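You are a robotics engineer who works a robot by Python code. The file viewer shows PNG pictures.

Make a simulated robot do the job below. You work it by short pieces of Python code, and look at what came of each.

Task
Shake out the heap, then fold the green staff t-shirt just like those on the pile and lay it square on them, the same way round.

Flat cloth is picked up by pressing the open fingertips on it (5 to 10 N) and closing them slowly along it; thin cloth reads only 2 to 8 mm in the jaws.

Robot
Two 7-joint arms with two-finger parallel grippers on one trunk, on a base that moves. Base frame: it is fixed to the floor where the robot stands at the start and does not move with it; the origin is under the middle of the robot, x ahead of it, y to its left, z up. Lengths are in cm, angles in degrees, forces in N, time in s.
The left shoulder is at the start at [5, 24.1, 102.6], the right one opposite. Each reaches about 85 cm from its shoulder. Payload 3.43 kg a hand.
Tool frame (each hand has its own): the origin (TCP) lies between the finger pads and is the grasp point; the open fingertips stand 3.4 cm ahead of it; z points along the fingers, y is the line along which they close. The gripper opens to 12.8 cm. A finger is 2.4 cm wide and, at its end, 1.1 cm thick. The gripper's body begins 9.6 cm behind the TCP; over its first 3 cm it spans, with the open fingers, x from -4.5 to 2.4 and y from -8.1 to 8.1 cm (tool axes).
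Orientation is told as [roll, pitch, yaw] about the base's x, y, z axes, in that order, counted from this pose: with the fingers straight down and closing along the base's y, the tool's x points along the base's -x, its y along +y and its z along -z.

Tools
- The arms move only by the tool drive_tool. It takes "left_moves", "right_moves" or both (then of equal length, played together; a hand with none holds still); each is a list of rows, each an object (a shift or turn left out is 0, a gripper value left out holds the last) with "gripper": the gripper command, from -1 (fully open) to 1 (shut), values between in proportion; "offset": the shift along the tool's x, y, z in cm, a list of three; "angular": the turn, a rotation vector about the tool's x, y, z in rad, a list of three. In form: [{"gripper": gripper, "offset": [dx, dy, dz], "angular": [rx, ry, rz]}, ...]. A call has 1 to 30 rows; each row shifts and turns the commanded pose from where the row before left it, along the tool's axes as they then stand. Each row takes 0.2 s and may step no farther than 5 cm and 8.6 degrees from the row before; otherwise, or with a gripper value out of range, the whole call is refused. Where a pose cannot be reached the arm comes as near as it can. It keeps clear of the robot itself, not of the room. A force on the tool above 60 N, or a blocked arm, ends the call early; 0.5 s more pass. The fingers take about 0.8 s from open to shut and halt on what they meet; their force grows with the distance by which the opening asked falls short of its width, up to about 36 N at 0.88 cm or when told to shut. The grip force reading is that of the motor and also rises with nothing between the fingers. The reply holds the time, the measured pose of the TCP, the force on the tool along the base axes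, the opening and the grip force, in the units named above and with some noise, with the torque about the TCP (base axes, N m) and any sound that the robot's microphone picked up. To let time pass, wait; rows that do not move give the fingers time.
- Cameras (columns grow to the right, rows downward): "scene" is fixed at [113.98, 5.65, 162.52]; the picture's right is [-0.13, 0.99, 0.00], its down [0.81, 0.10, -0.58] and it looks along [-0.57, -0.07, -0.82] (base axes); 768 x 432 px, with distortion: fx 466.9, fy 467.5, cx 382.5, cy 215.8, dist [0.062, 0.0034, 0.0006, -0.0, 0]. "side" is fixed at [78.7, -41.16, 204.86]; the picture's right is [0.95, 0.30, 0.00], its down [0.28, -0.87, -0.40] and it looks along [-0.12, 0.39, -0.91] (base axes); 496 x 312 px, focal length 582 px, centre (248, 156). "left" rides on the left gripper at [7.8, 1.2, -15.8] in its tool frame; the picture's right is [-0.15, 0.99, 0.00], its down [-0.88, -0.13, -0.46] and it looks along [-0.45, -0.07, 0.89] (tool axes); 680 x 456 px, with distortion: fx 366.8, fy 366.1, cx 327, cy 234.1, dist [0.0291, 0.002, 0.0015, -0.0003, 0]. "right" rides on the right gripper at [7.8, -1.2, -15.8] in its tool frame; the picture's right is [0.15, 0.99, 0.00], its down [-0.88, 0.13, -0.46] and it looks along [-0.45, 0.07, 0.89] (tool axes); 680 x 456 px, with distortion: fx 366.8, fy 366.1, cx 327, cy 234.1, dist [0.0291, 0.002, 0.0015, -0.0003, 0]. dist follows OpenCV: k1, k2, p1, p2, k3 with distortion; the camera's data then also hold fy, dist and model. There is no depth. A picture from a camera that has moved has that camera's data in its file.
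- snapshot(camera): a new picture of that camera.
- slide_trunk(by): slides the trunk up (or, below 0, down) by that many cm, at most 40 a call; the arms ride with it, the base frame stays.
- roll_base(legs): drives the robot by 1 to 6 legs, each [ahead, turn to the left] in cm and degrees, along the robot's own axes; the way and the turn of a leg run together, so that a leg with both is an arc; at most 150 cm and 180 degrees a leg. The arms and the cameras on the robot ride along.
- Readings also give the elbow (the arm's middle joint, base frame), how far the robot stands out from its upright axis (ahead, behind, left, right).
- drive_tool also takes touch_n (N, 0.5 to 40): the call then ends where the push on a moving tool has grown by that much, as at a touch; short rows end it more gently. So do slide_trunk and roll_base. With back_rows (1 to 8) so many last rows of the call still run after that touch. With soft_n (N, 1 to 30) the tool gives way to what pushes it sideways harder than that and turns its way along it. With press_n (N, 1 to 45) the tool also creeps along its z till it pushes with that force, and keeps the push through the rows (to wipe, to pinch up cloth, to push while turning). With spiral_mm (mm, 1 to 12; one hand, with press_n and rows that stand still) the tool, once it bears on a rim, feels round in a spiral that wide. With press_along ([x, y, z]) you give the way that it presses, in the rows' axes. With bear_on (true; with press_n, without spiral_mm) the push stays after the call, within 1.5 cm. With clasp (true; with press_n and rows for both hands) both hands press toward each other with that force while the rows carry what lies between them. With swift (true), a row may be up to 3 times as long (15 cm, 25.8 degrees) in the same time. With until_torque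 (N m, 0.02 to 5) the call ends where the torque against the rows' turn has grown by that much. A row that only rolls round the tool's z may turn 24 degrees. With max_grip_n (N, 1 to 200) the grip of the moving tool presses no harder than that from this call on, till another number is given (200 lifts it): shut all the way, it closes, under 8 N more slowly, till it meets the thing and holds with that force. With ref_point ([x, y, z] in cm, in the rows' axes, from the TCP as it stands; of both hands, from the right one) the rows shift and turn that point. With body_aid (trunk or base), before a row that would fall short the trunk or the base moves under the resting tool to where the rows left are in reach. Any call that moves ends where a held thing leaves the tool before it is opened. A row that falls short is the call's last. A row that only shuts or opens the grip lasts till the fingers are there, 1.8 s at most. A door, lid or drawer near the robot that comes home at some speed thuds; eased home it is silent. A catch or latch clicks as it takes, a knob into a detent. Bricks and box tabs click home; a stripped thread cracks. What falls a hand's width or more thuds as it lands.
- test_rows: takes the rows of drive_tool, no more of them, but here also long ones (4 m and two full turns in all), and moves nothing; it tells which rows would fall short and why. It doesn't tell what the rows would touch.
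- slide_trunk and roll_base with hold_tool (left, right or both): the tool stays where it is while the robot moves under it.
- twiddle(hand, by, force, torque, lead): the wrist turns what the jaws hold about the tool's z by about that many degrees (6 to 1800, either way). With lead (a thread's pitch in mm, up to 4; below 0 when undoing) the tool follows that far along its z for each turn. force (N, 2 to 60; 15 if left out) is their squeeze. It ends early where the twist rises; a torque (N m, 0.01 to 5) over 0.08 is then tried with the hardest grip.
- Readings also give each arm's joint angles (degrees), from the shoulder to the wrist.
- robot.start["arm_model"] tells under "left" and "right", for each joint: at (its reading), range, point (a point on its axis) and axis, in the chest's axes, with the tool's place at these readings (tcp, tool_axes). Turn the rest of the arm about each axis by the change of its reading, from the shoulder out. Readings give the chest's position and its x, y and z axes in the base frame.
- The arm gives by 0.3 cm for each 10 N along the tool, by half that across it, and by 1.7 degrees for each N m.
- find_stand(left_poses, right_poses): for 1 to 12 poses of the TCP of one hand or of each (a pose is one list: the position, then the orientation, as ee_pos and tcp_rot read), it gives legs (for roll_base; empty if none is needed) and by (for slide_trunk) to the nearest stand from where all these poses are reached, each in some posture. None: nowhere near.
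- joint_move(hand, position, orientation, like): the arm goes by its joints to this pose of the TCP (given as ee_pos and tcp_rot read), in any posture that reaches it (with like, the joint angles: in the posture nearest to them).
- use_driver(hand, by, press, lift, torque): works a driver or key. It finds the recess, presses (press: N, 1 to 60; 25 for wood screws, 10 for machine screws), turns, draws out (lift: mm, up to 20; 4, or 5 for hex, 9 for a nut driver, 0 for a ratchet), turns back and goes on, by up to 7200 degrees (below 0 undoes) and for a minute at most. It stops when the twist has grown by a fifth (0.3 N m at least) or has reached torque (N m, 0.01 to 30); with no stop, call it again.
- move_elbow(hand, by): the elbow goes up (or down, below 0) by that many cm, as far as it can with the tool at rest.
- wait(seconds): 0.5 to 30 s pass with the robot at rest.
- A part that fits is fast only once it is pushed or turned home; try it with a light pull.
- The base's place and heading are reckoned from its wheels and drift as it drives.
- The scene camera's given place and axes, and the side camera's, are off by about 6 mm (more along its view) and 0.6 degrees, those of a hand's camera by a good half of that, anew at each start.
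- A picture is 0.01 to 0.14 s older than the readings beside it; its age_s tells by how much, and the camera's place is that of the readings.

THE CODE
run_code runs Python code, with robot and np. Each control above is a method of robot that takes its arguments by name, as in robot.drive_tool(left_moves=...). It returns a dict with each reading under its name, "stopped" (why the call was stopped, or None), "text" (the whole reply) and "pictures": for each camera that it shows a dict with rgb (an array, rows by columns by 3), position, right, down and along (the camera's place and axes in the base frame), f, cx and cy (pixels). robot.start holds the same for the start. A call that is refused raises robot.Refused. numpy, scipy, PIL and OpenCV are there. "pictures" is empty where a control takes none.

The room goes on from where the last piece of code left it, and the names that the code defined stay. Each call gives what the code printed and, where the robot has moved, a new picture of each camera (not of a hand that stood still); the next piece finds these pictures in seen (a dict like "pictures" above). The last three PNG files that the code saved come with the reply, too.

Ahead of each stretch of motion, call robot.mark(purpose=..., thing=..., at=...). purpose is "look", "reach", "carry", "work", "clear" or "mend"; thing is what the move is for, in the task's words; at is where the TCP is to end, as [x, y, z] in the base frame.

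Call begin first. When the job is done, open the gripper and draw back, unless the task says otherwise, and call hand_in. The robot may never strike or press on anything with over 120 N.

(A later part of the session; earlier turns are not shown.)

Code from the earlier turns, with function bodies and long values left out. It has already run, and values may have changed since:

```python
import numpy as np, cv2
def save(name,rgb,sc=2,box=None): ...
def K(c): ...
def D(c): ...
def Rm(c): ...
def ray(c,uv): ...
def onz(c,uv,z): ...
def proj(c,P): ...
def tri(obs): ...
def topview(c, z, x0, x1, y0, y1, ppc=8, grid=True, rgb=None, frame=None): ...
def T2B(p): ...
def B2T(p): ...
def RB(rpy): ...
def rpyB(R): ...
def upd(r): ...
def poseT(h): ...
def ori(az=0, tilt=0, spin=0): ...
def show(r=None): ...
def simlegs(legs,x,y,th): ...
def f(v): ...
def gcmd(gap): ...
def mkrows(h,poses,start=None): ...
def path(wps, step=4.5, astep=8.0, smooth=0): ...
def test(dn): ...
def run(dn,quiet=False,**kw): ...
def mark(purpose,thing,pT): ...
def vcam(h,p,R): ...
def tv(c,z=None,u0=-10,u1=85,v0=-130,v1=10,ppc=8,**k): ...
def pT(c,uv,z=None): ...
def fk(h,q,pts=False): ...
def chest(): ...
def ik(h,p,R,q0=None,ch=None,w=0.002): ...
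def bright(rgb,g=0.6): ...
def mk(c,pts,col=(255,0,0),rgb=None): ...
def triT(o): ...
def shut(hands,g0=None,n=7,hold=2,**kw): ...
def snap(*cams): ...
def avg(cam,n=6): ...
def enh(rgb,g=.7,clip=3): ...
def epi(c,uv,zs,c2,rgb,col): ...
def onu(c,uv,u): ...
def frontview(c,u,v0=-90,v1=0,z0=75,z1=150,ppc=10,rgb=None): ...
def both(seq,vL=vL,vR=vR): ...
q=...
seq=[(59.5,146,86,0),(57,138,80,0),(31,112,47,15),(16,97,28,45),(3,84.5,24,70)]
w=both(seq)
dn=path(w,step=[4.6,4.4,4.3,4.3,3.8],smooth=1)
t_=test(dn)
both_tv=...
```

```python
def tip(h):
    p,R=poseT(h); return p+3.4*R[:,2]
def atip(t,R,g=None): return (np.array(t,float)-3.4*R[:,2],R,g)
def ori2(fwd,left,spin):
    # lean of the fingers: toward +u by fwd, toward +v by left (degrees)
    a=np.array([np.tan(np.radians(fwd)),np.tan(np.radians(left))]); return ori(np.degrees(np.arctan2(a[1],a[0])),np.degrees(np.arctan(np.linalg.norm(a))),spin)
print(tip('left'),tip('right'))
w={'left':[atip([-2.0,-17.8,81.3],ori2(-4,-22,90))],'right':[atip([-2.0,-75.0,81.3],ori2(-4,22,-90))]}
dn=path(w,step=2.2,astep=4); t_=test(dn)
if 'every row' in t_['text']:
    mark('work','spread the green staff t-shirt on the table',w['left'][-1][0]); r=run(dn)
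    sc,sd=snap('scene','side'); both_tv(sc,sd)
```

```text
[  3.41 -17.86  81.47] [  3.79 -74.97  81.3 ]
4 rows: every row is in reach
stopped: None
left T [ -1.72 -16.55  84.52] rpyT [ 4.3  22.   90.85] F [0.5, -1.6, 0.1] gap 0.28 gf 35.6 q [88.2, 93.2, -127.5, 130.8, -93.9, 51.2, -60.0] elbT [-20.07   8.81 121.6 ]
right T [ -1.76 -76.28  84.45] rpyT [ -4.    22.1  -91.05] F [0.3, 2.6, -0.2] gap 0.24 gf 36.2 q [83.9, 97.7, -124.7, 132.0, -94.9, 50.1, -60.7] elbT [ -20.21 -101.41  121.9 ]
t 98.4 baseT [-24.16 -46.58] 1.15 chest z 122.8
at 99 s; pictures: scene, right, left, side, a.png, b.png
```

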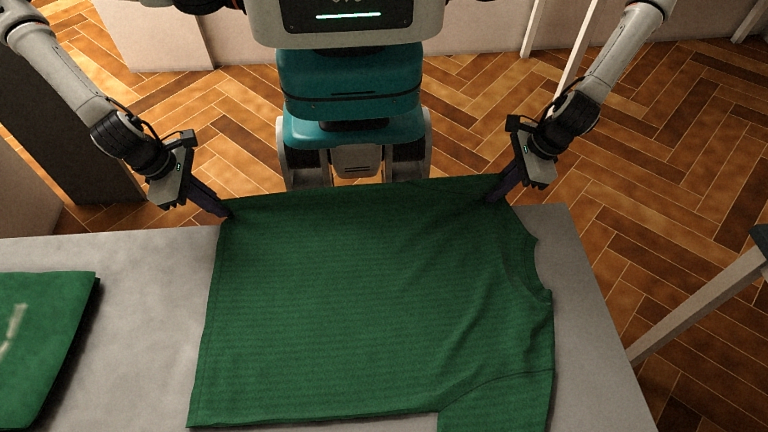

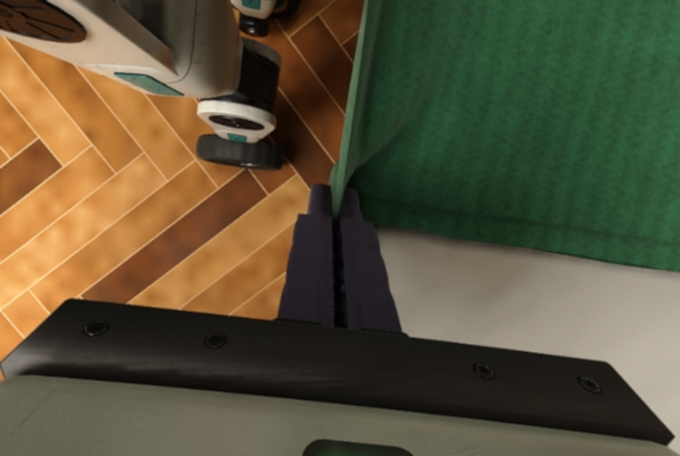

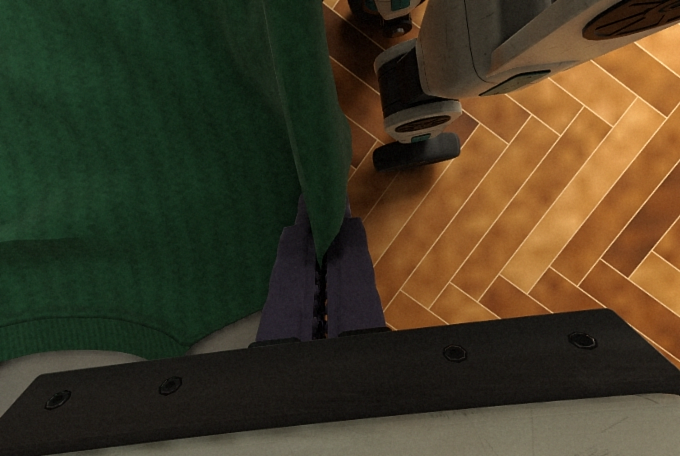

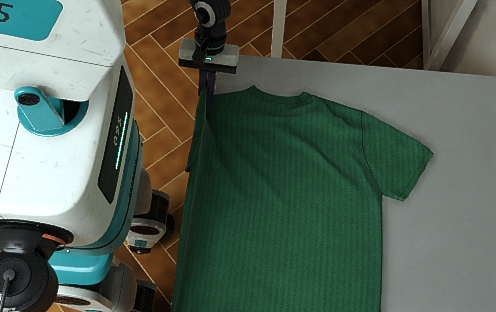

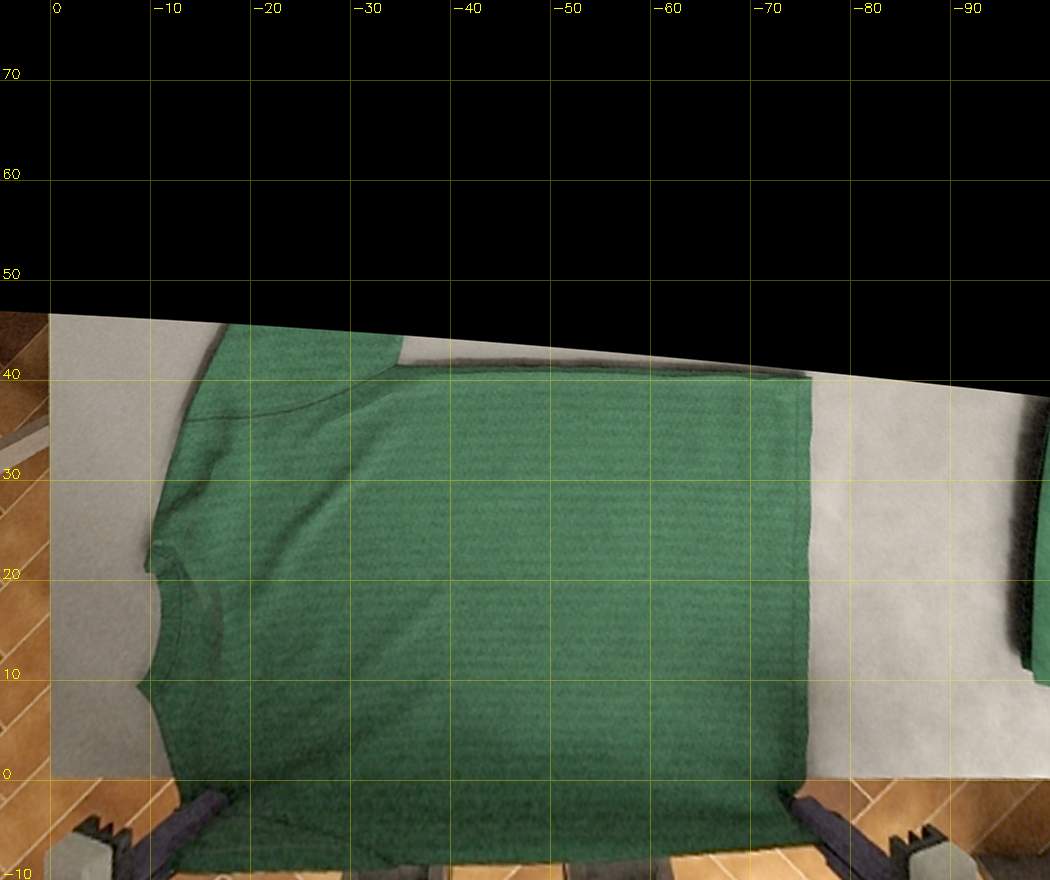

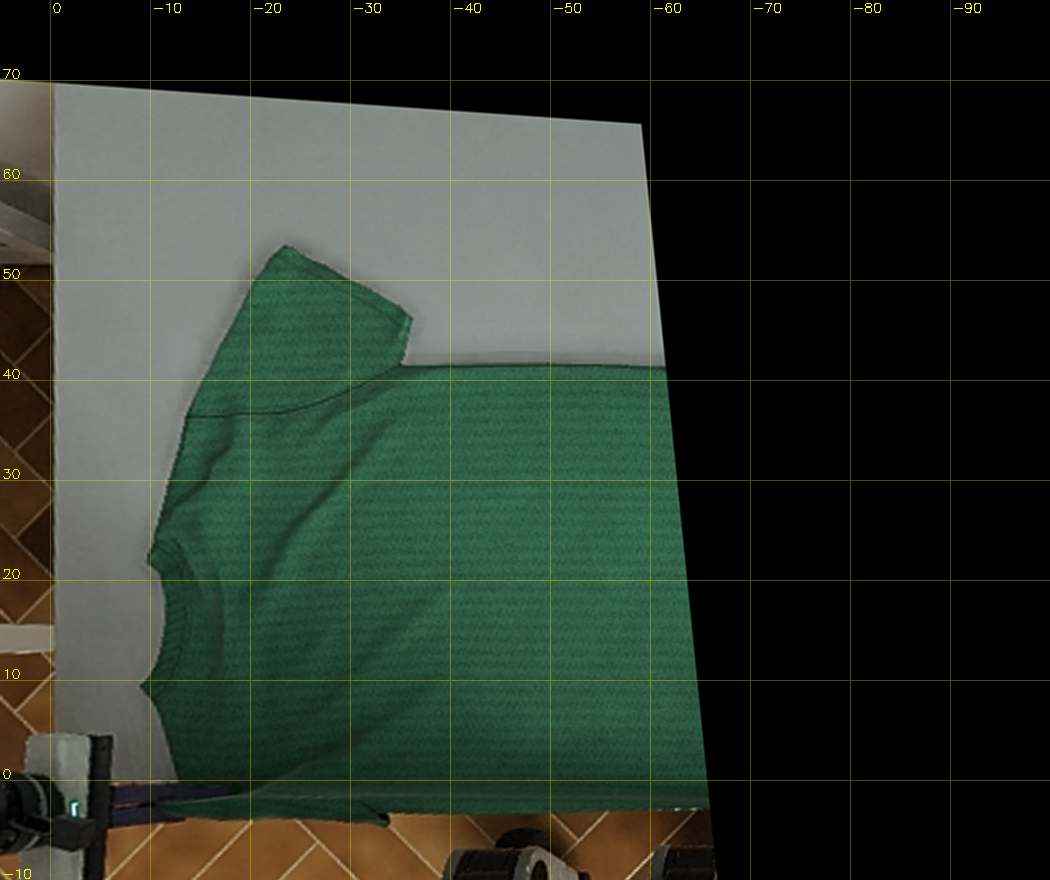

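```python
seq=[(-0.8,83.2,-10),(2.5,84.8,-20),(6.0,84.2,-30),(8.0,82.0,-38)]
w={'left':[atip([u,-17.9,z],ori2(f,-18,90)) for u,z,f in seq],'right':[atip([u,-74.9,z],ori2(f,18,-90)) for u,z,f in seq]}
dn=path(w,step=2.5,astep=4,smooth=1); t_=test(dn)
if 'every row' in t_['text']:
    mark('work','fold the near side of the green staff t-shirt',w['left'][-1][0]); r=run(dn)
    sc,sd=snap('scene','side'); both_tv(sc,sd,z=79.5,u0=-10,u1=56,v0=-85,v1=0,ppc=13)
```

```text
10 rows: every row is in reach
stopped: None
left T [  9.95 -16.96  84.62] rpyT [37.5  14.3  95.15] F [-0.4, -0.2, 2.1] gap 0.28 gf 36.1 q [81.5, 50.0, -114.9, 81.9, -59.5, 84.6, -68.2] elbT [  1.25   0.86 118.6 ]
right T [  9.93 -75.66  84.56] rpyT [-37.9   14.3  -94.65] F [-0.9, 1.2, -0.6] gap 0.24 gf 36.0 q [81.4, 53.4, -115.1, 84.1, -59.9, 84.0, -67.7] elbT [  1.93 -93.8  118.7 ]
t 102.4 baseT [-24.17 -46.58] 1.15 chest z 122.54
at 103 s; pictures: scene, right, left, side, a.png, b.png
```

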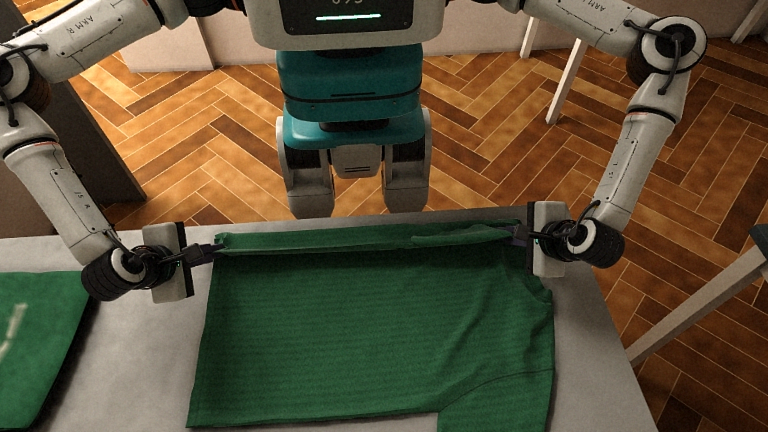

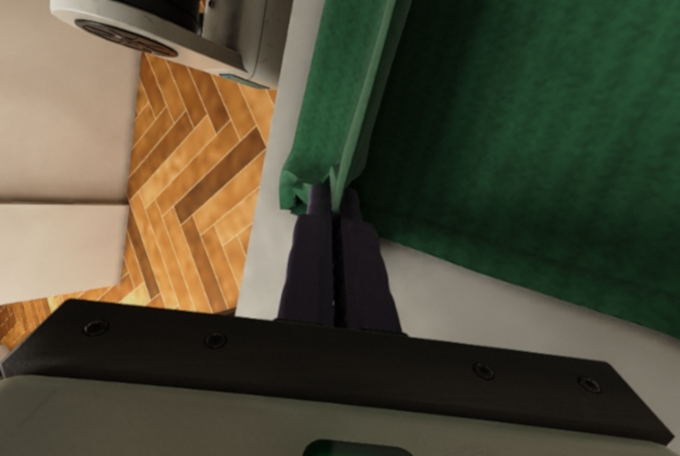

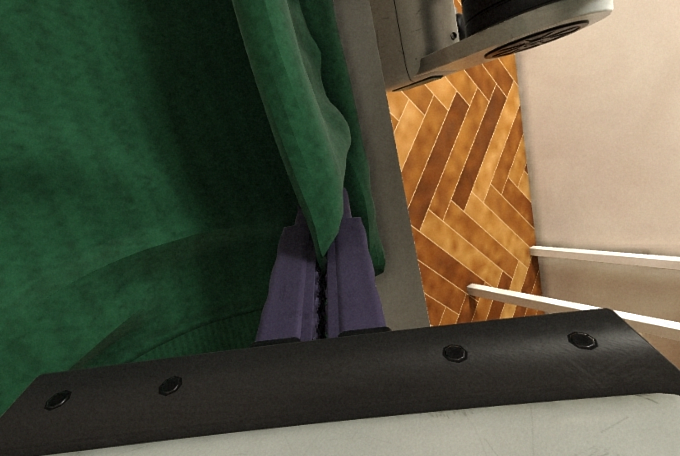

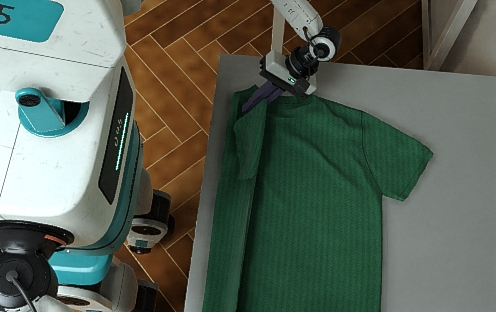

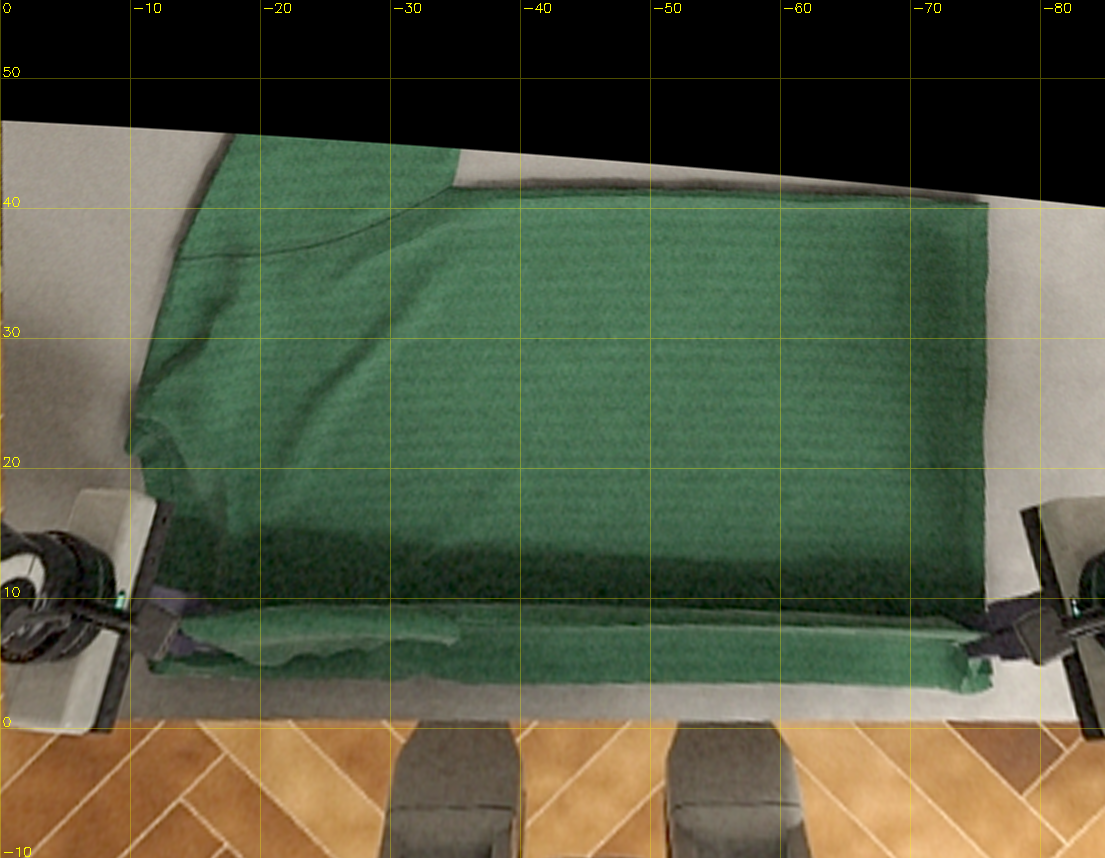

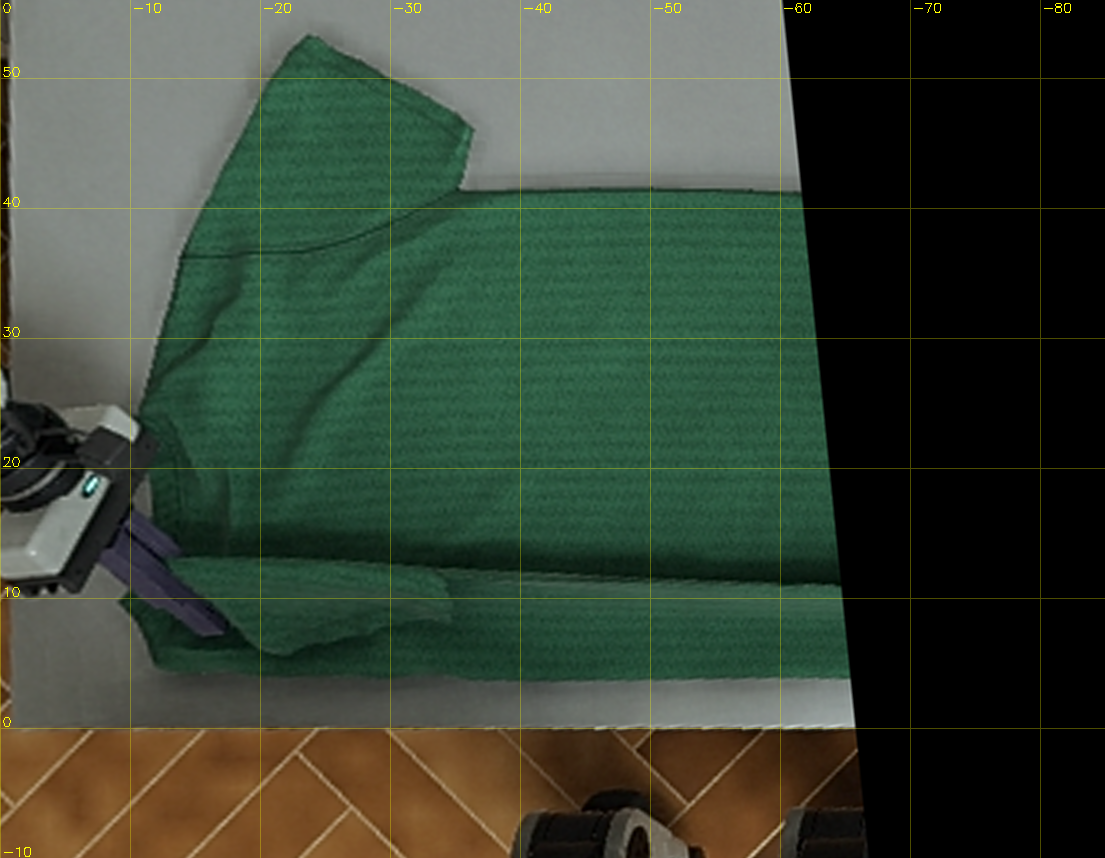

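```python
RLf=ori2(-40,-16,90);RRf=ori2(-40,16,-90)
g=gcmd(2.2)
dn={'left':[atip([8.3,-17.9,81.3],RLf,1.0),atip([8.3,-17.9,81.3],RLf,g)],'right':[atip([8.3,-74.9,81.3],RRf,1.0),atip([8.3,-74.9,81.3],RRf,g)]}
r=run(dn,quiet=True); show(r)
w={'left':[atip([11.5,-13.5,83.0],RLf,g),atip([17,-9,90],ori2(-25,-12,90),gcmd(4))],'right':[atip([11.5,-79.3,83.0],RRf,g),atip([17,-83,90],ori2(-25,12,-90),gcmd(4))]}
dn=path(w,step=[1.6,3.5],smooth=1); t_=test(dn)
if 'every row' in t_['text']:
    mark('clear','near side of the green staff t-shirt',w['left'][-1][0]); r=run(dn)
    sc,sd=snap('scene','side'); both_tv(sc,sd,z=79.5,u0=-10,u1=56,v0=-85,v1=0,ppc=13)
```

```text
stopped: None
left T [ 10.35 -17.26  84.26] rpyT [40.9  12.7  94.45] F [-2.5, -0.4, 11.9] gap 2.03 gf 0.0 q [80.2, 45.5, -115.1, 76.4, -58.3, 88.2, -69.1] elbT [  2.92  -0.92 117.8 ]
right T [ 10.36 -75.68  84.31] rpyT [-40.7   12.5  -94.85] F [-2.9, -0.3, 12.7] gap 1.99 gf 0.1 q [80.4, 49.9, -115.4, 79.4, -58.8, 87.0, -68.0] elbT [  3.22 -92.53 118.2 ]
t 103.5 baseT [-24.17 -46.58] 1.15 chest z 122.57
7 rows: every row is in reach
stopped: None
left T [18.44 -8.26 92.69] rpyT [24.6  10.9  92.25] F [-1.3, 1.7, -1.7] gap 3.99 gf 0.0 q [93.5, 53.8, -113.1, 72.8, -64.6, 92.2, -76.6] elbT [  0.09   2.13 123.1 ]
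right T [ 18.53 -83.59  92.64] rpyT [-24.7   10.7  -92.35] F [-0.1, 1.0, -1.7] gap 3.99 gf 0.1 q [93.7, 57.6, -112.7, 76.6, -65.3, 91.6, -74.0] elbT [  0.5  -95.23 123.  ]
t 105.5 baseT [-24.16 -46.58] 1.15 chest z 122.64
at 105 s; pictures: scene, right, left, side, a.png, b.png
```

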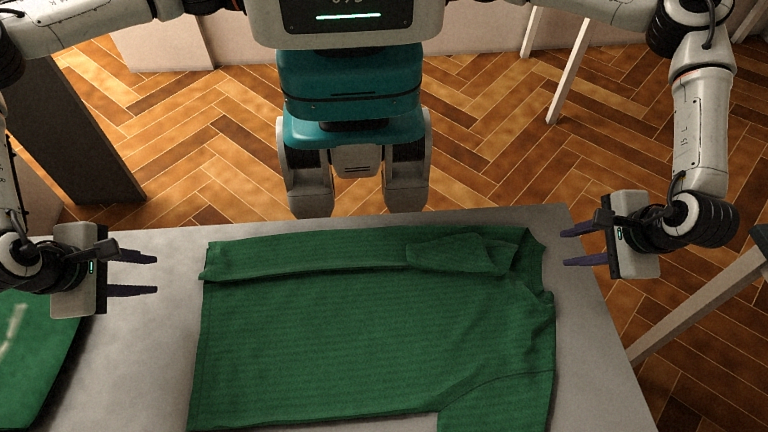

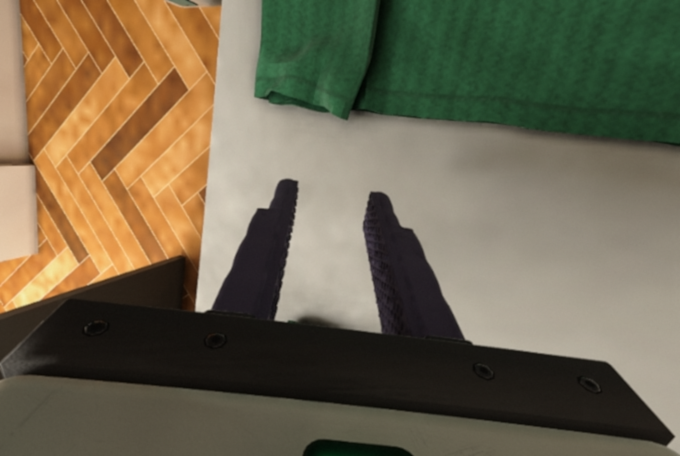

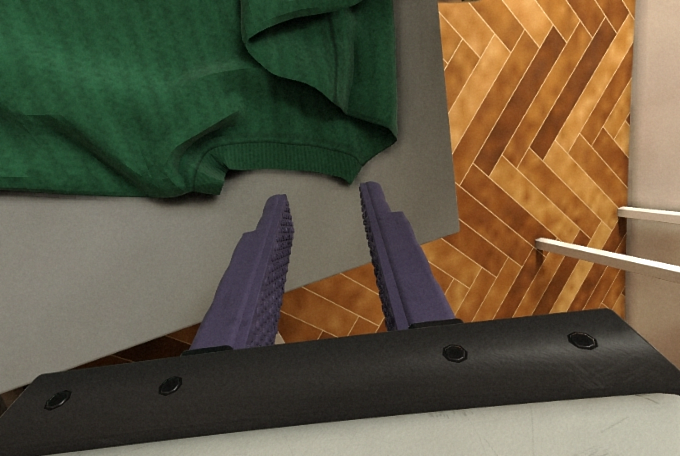

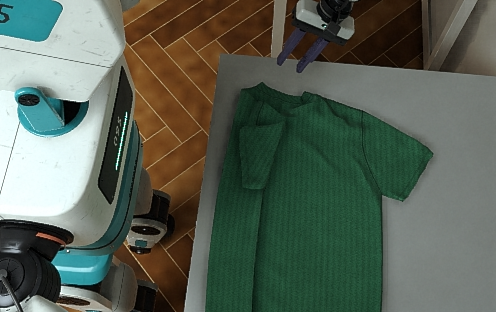

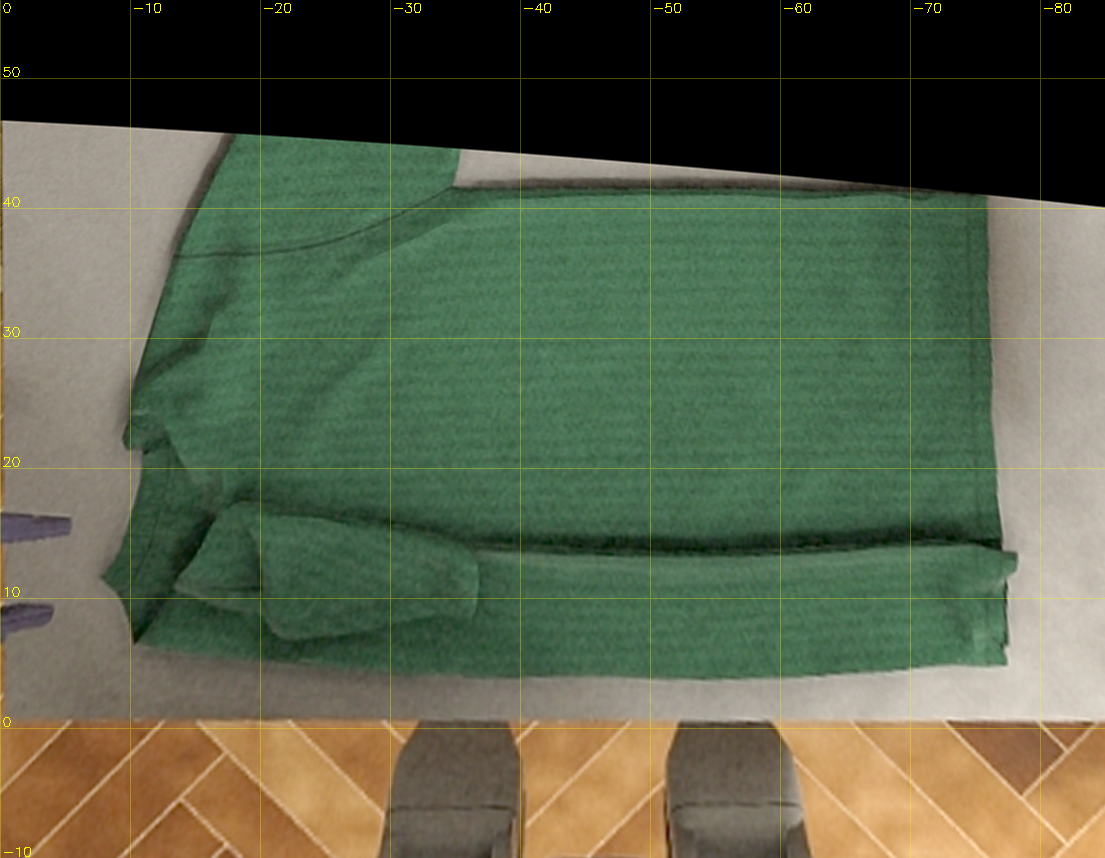

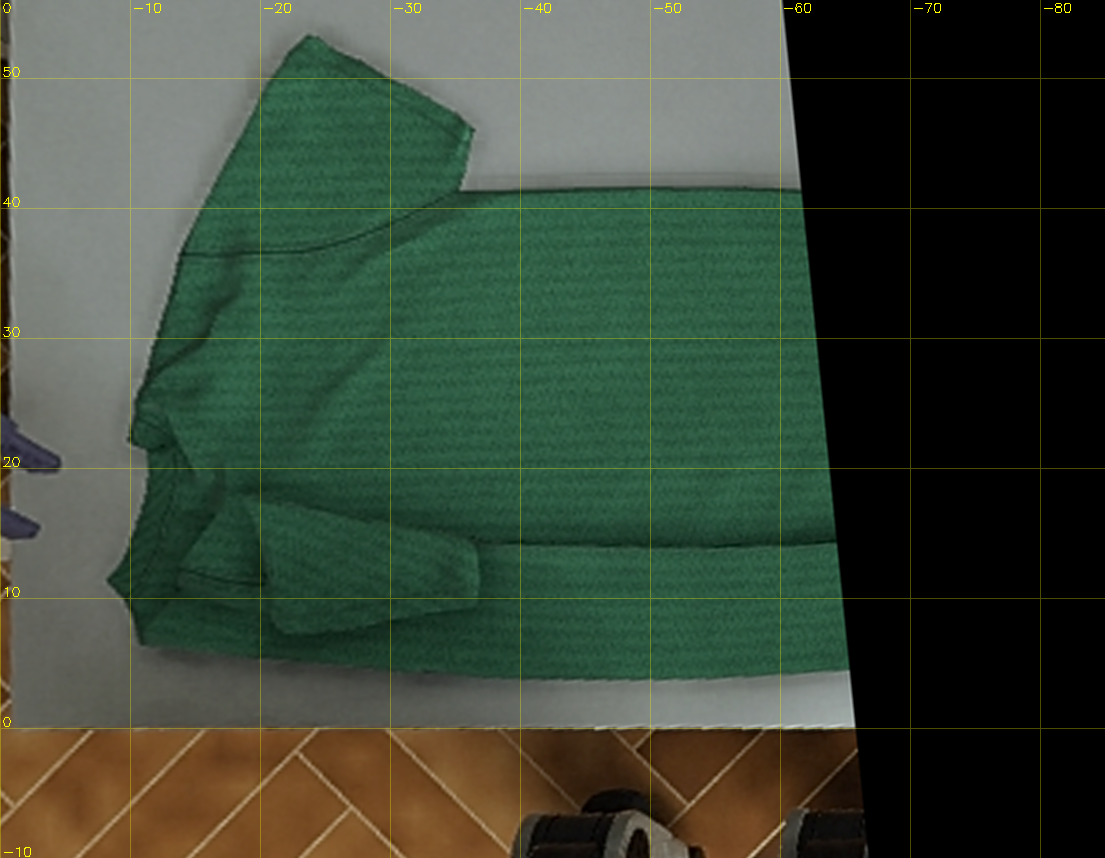

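```python
sc=avg('scene',3); sd=avg('side',3); lc,rc=snap('left','right')
save('a.png',enh(lc['rgb'],.6,2),3.2,(100,0,460,230)); save('b.png',enh(sc['rgb'],.55,2),6,(390,210,570,330)); save('c.png',enh(sd['rgb'],.8,2),7,(215,70,345,205))
for n,o in (('collar near',[(lc,(349,184)),(sc,(546,247)),(sd,(262,82))]),('fold sh',[(lc,(398,143)),(sc,(527,228)),(sd,(240,90))]),('hem flap',[(rc,(347,120)),(sc,(199,279))]),('hem fold',[(rc,(255,97)),(sc,(208,242))])): print(n,triT(o))
for z in (78.5,79.5,80): print(z,pT(lc,[(441,8),(458,231),(0,392)],z),pT(rc,[(222,20),(198,300)],z),pT(sc,[(566,202.5)],z),pT(sd,[(220,53.5)],z))
```

```text
collar near (array([11.26, -7.86, 79.18]), [0.41, 0.33, 0.31])
fold sh (array([  6.  , -10.47,  79.08]), [0.65, 0.5, 0.45])
hem flap (array([ 13.58, -78.1 ,  79.4 ]), [0.2, 0.2])
hem fold (array([  4.55, -77.66,  78.92]), [0.04, 0.04])
78.5 [[ -1.35 -21.1   78.5 ]
 [ -0.99   0.03  78.5 ]
 [ 39.33   0.41  78.5 ]] [[ -0.03 -71.73  78.5 ]
 [  0.22 -99.77  78.5 ]] [[ 0.07  0.31 78.5 ]] [[-0.14 -0.39 78.5 ]]
79.5 [[ -0.51 -20.83  79.5 ]
 [ -0.16  -0.39  79.5 ]
 [ 38.83  -0.03  79.5 ]] [[  0.78 -71.97  79.5 ]
 [  1.02 -99.08  79.5 ]] [[ 0.78 -0.24 79.5 ]] [[-0.02 -1.05 79.5 ]]
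80 [[ -0.08 -20.69  80.  ]
 [  0.26  -0.6   80.  ]
 [ 38.58  -0.25  80.  ]] [[  1.18 -72.09  80.  ]
 [  1.42 -98.73  80.  ]] [[ 1.14 -0.51 80.  ]] [[ 0.05 -1.38 80.  ]]
at 105 s; pictures: a.png, b.png, c.png
```

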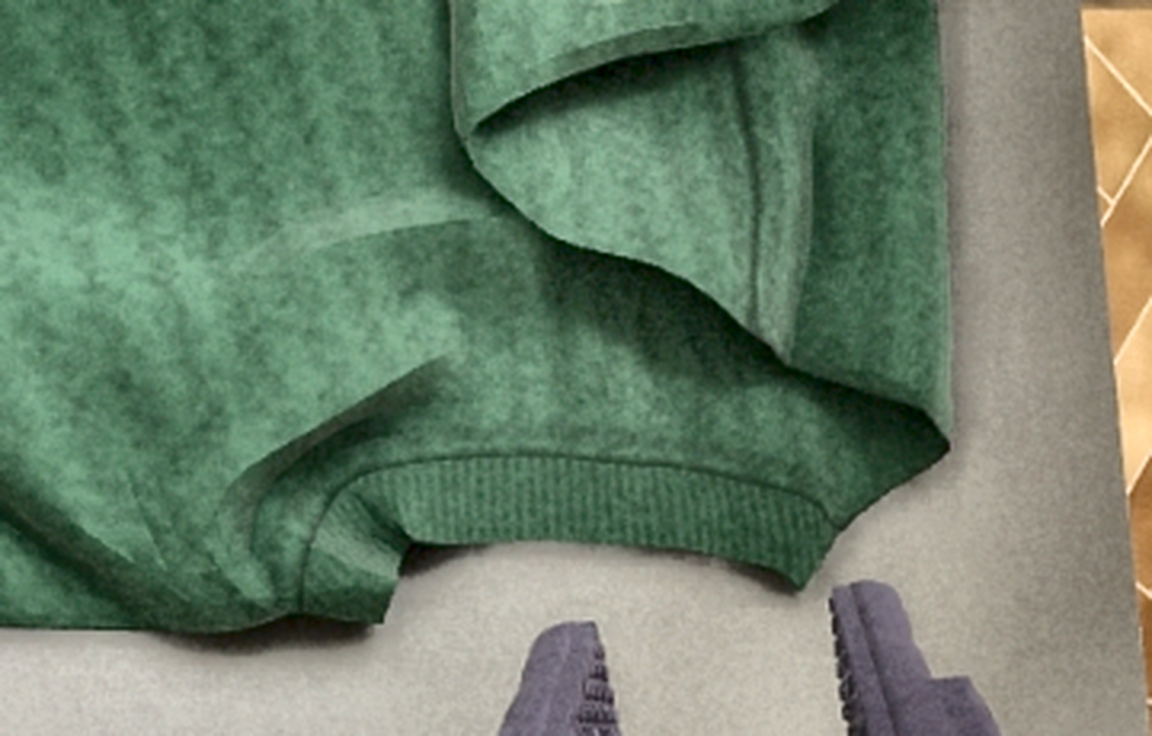

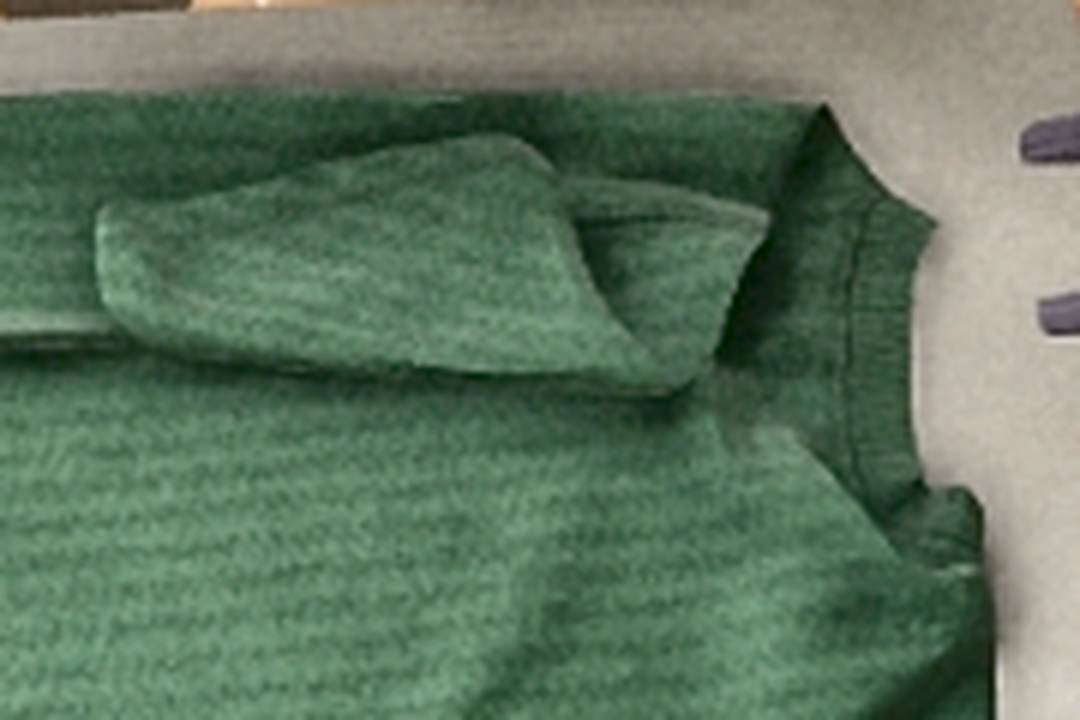

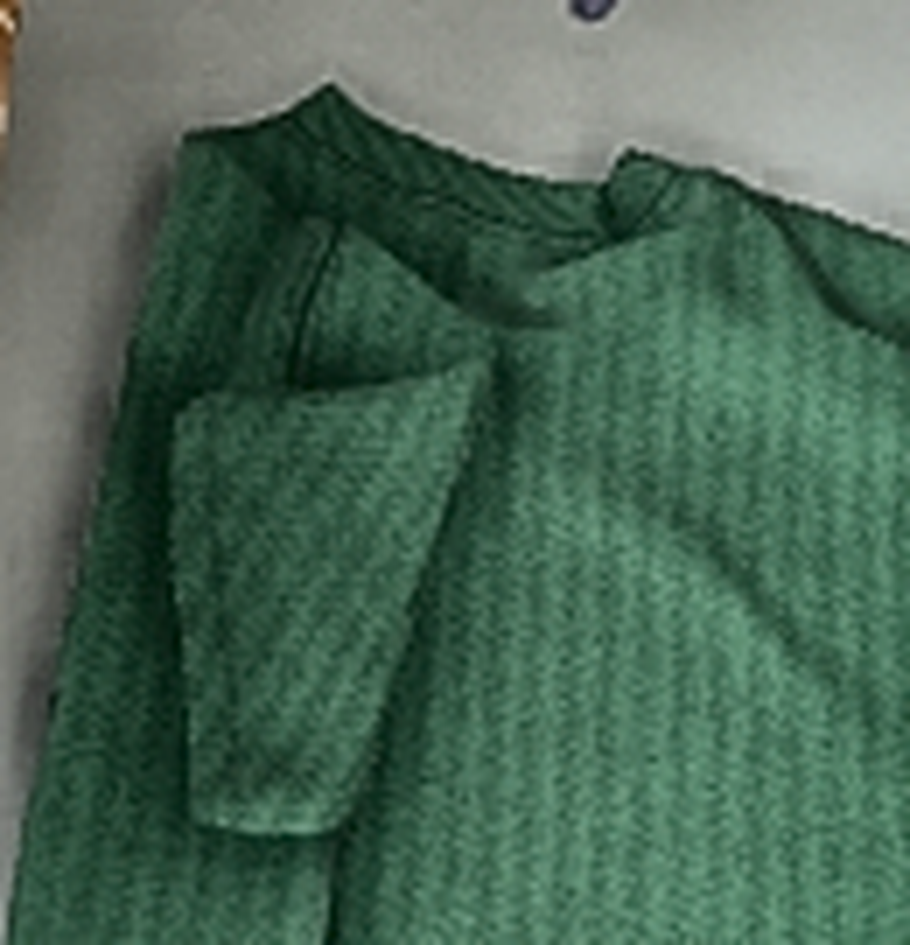

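```python
RLg=ori(-35,38,145); RRg=ori(65,18,-115)
tL=np.array([49.0,-21.7,85.5]); tR=np.array([40.3,-73.0,85.5])
up=np.array([0,0,14.])
w={'left':[atip(tL+up,RLg,gcmd(6))],'right':[atip(tR+up,RRg,gcmd(6))]}
c,A=chest()
for h,t,R in (('left',tL,RLg),('right',tR,RRg)): print(ik(h,atip(t-[0,0,5.5],R)[0],R,ch=(c-up,A)))
dn=path(w); t_=test(dn)
if 'every row' in t_['text']:
    mark('reach','far sleeve and far hem corner of the green staff t-shirt',atip(tL,RLg)[0]); r=run(dn,quiet=True)
    r=robot.slide_trunk(by=-14); show(r)
    sc,sd,lc,rc=snap('scene','side','left','right')
    def pads(t,R,gap,z):
        t=np.array([t[0],t[1],z]); x=R[:,0].copy();x[2]=0;x/=np.linalg.norm(x); y=R[:,1]
        return [t+sy*gap/2*y+sx*1.2*x for sy in (-1,1) for sx in (-1,0,1)]
    save('a.png',mk(lc,pads(tL,RLg,6,79.5),rgb=bright(lc['rgb'],.75)),2); save('b.png',mk(rc,pads(tR,RRg,6,79.5),rgb=bright(rc['rgb'],.75)),2)
```

```text
(array([  90.05,   35.29, -106.9 ,   55.11,  -63.58,   40.76,  -26.71]), np.float64(0.0017226175619131547))
(array([  94.4 ,   37.9 , -106.28,   55.11,  -65.09,   69.24,  -51.62]), np.float64(0.000474705476115652))
9 rows: every row is in reach
stopped: None
left T [ 47.32 -20.5   88.22] rpyT [  0.    38.2  145.05] F [2.3, 0.7, -0.4] gap 5.98 gf 0.2 q [96.5, 36.3, -107.5, 57.1, -63.4, 45.5, -23.9] elbT [  6.5   -4.84 110.8 ]
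right T [ 39.85 -73.99  88.85] rpyT [   0.3    18.   -115.05] F [1.2, 0.3, -0.1] gap 6.09 gf 0.2 q [99.9, 38.3, -104.9, 55.6, -65.1, 75.1, -49.8] elbT [  7.42 -87.59 112.4 ]
t 110.2 baseT [-24.16 -46.58] 1.15 chest z 108.48
at 110 s; pictures: scene, right, left, side, a.png, b.png
```

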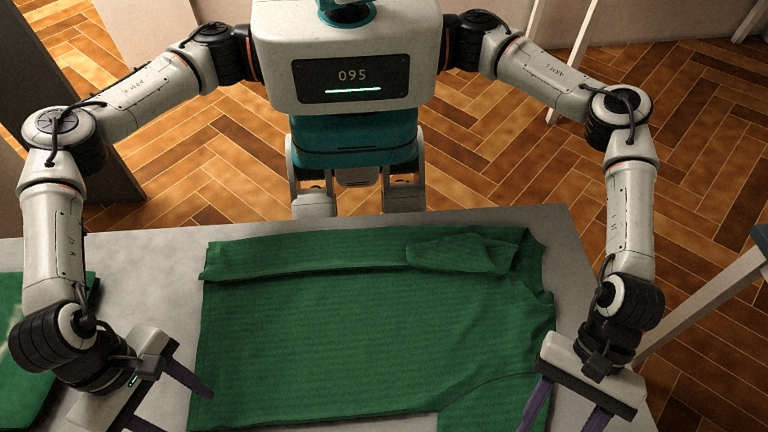

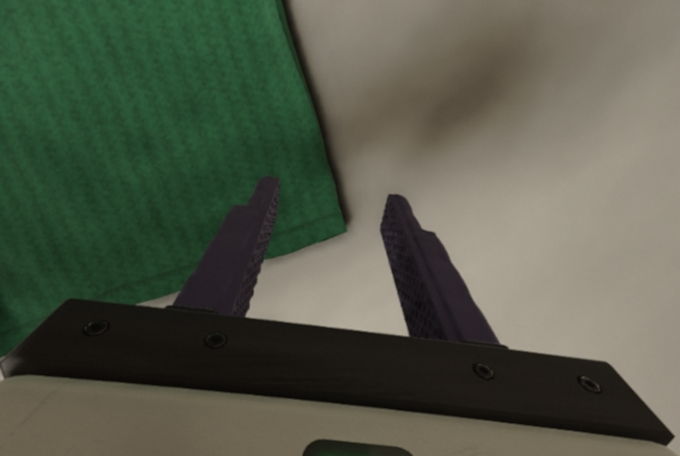

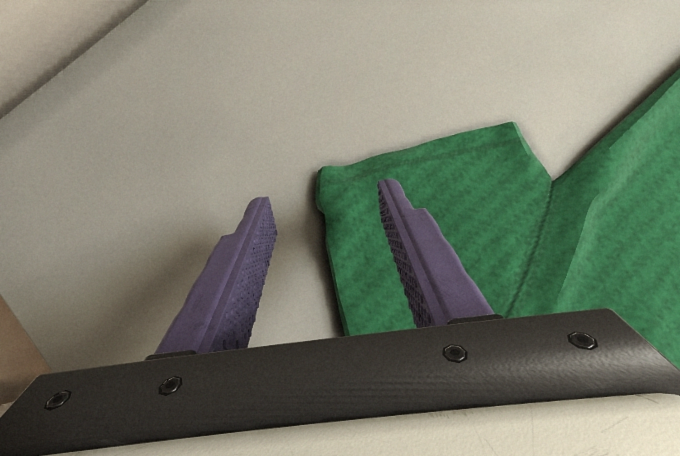

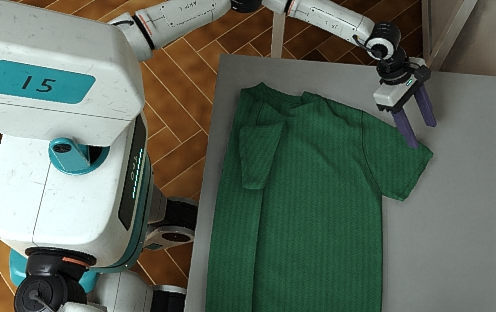

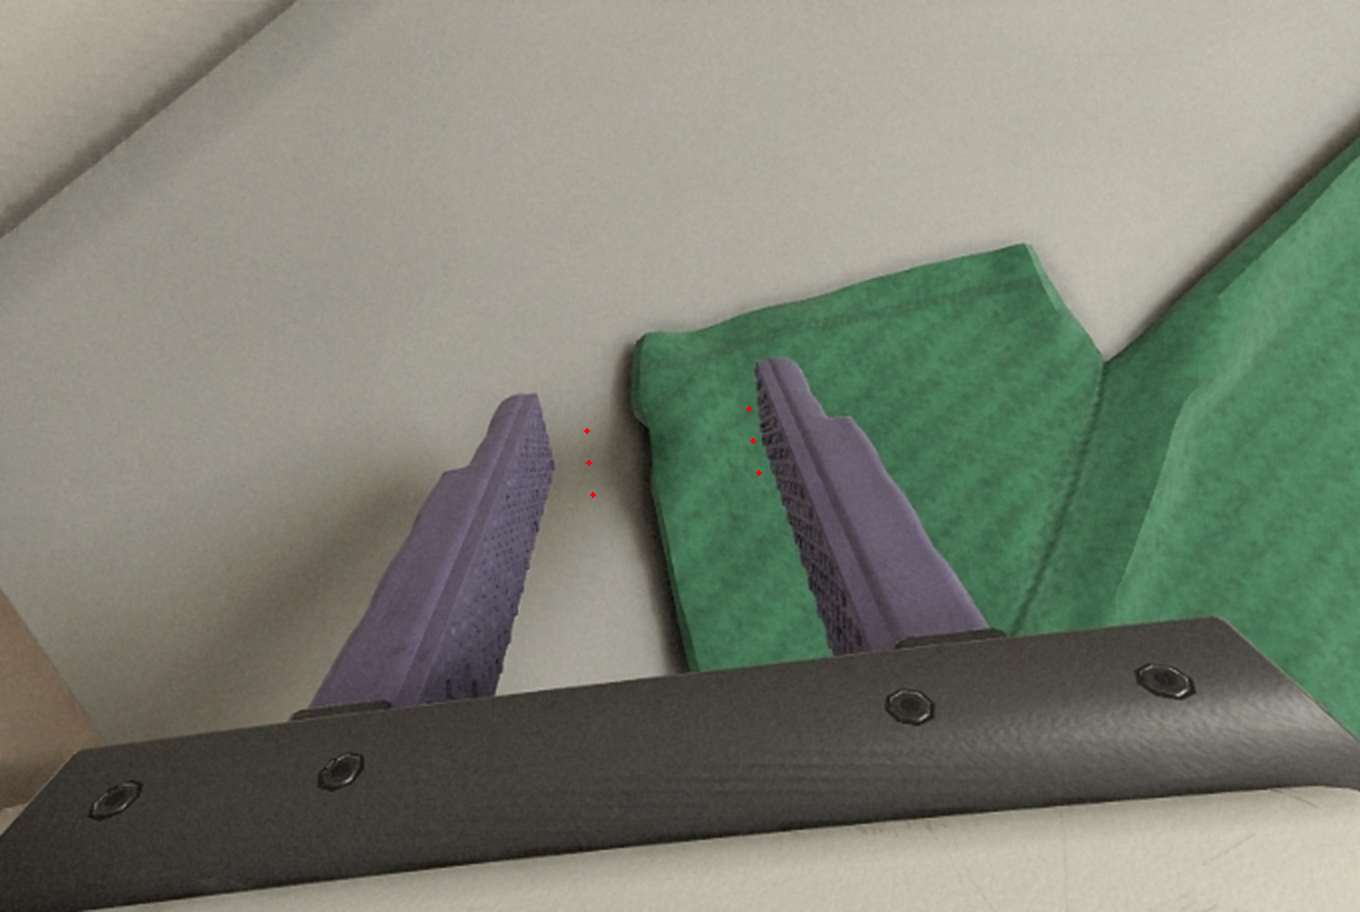

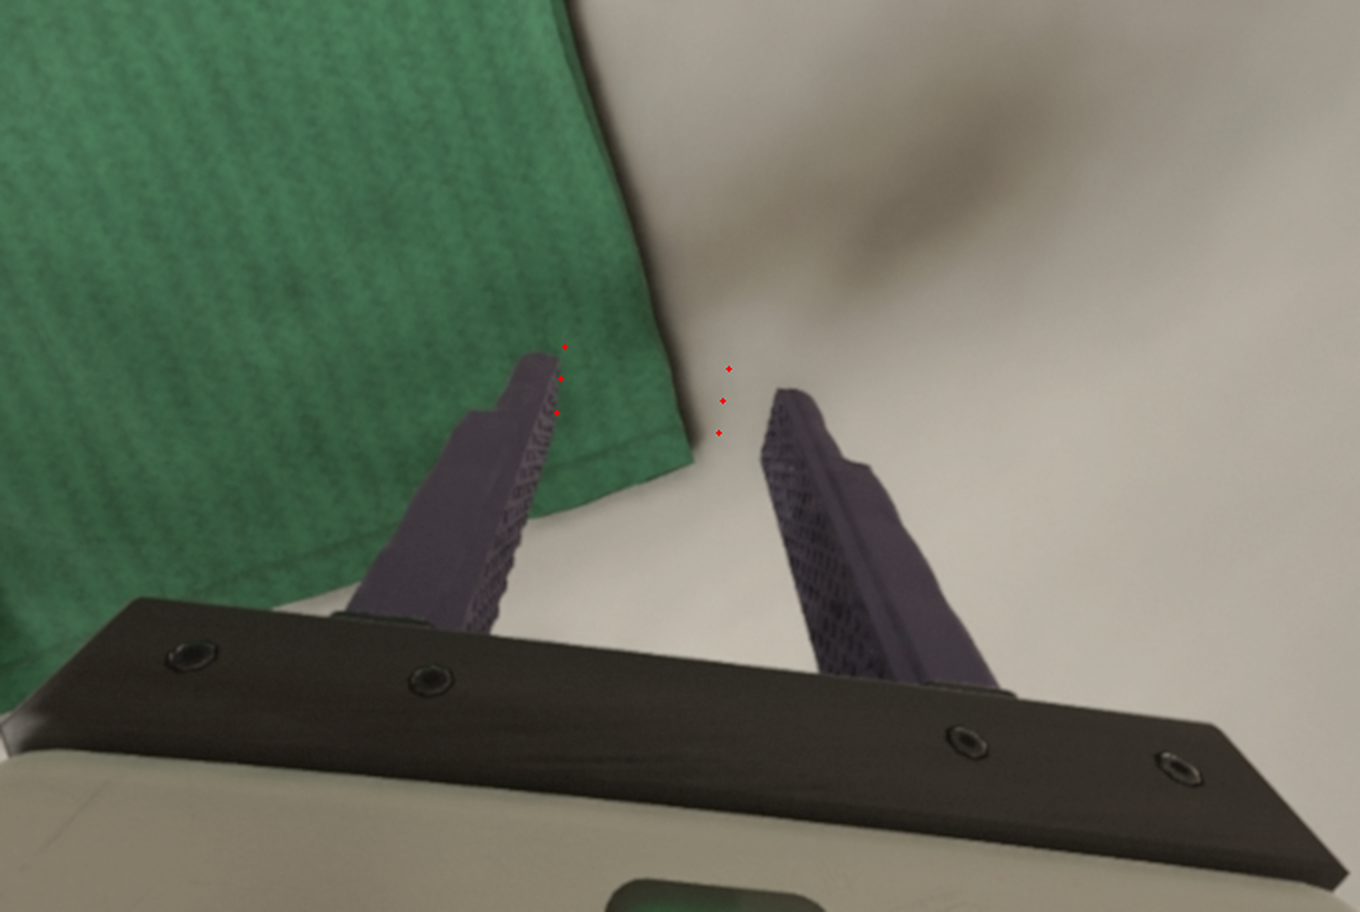

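```python
print(pT(rc,(346,231),79.4),pT(lc,(320,168),79.6))
tL=np.array([49.1,-21.8,81.7]); tR=np.array([40.7,-73.2,81.35])
dn=path({'left':[atip(tL,RLg)],'right':[atip(tR,RRg)]},step=2.2); r=run(dn,quiet=True)
d=np.array([0,0,-3.])
dn=path({'left':[atip(tL+d,RLg)],'right':[atip(tR+d,RRg)]},step=0.3); r=run(dn,touch_n=5)
print(tip('left'),tip('right'))
```

```text
[ 41.28 -76.13  79.4 ] [ 53.02 -23.79  79.6 ]
stopped: stopped in row 5 (right hand): the force on the tool changed by as much as was asked; the commanded pose now lies on the row's line, as far along as the tool got
left T [ 47.4  -20.62  83.56] rpyT [ -0.1   38.   145.05] F [1.3, 0.8, 2.1] gap 5.98 gf 0.0 q [91.2, 35.2, -107.0, 55.3, -63.8, 41.5, -25.9] elbT [  6.9   -5.33 108.4 ]
right T [ 40.2  -74.16  83.79] rpyT [  -0.4    18.2  -114.85] F [1.5, -1.2, 2.6] gap 6.05 gf 0.1 q [94.0, 37.1, -104.4, 52.5, -65.3, 71.3, -53.0] elbT [  8.05 -87.01 109.8 ]
t 112.6 baseT [-24.16 -46.58] 1.15 chest z 108.48
[ 49.11 -21.82  80.88] [ 40.62 -73.18  80.56]
at 113 s; pictures: scene, right, left, side
```

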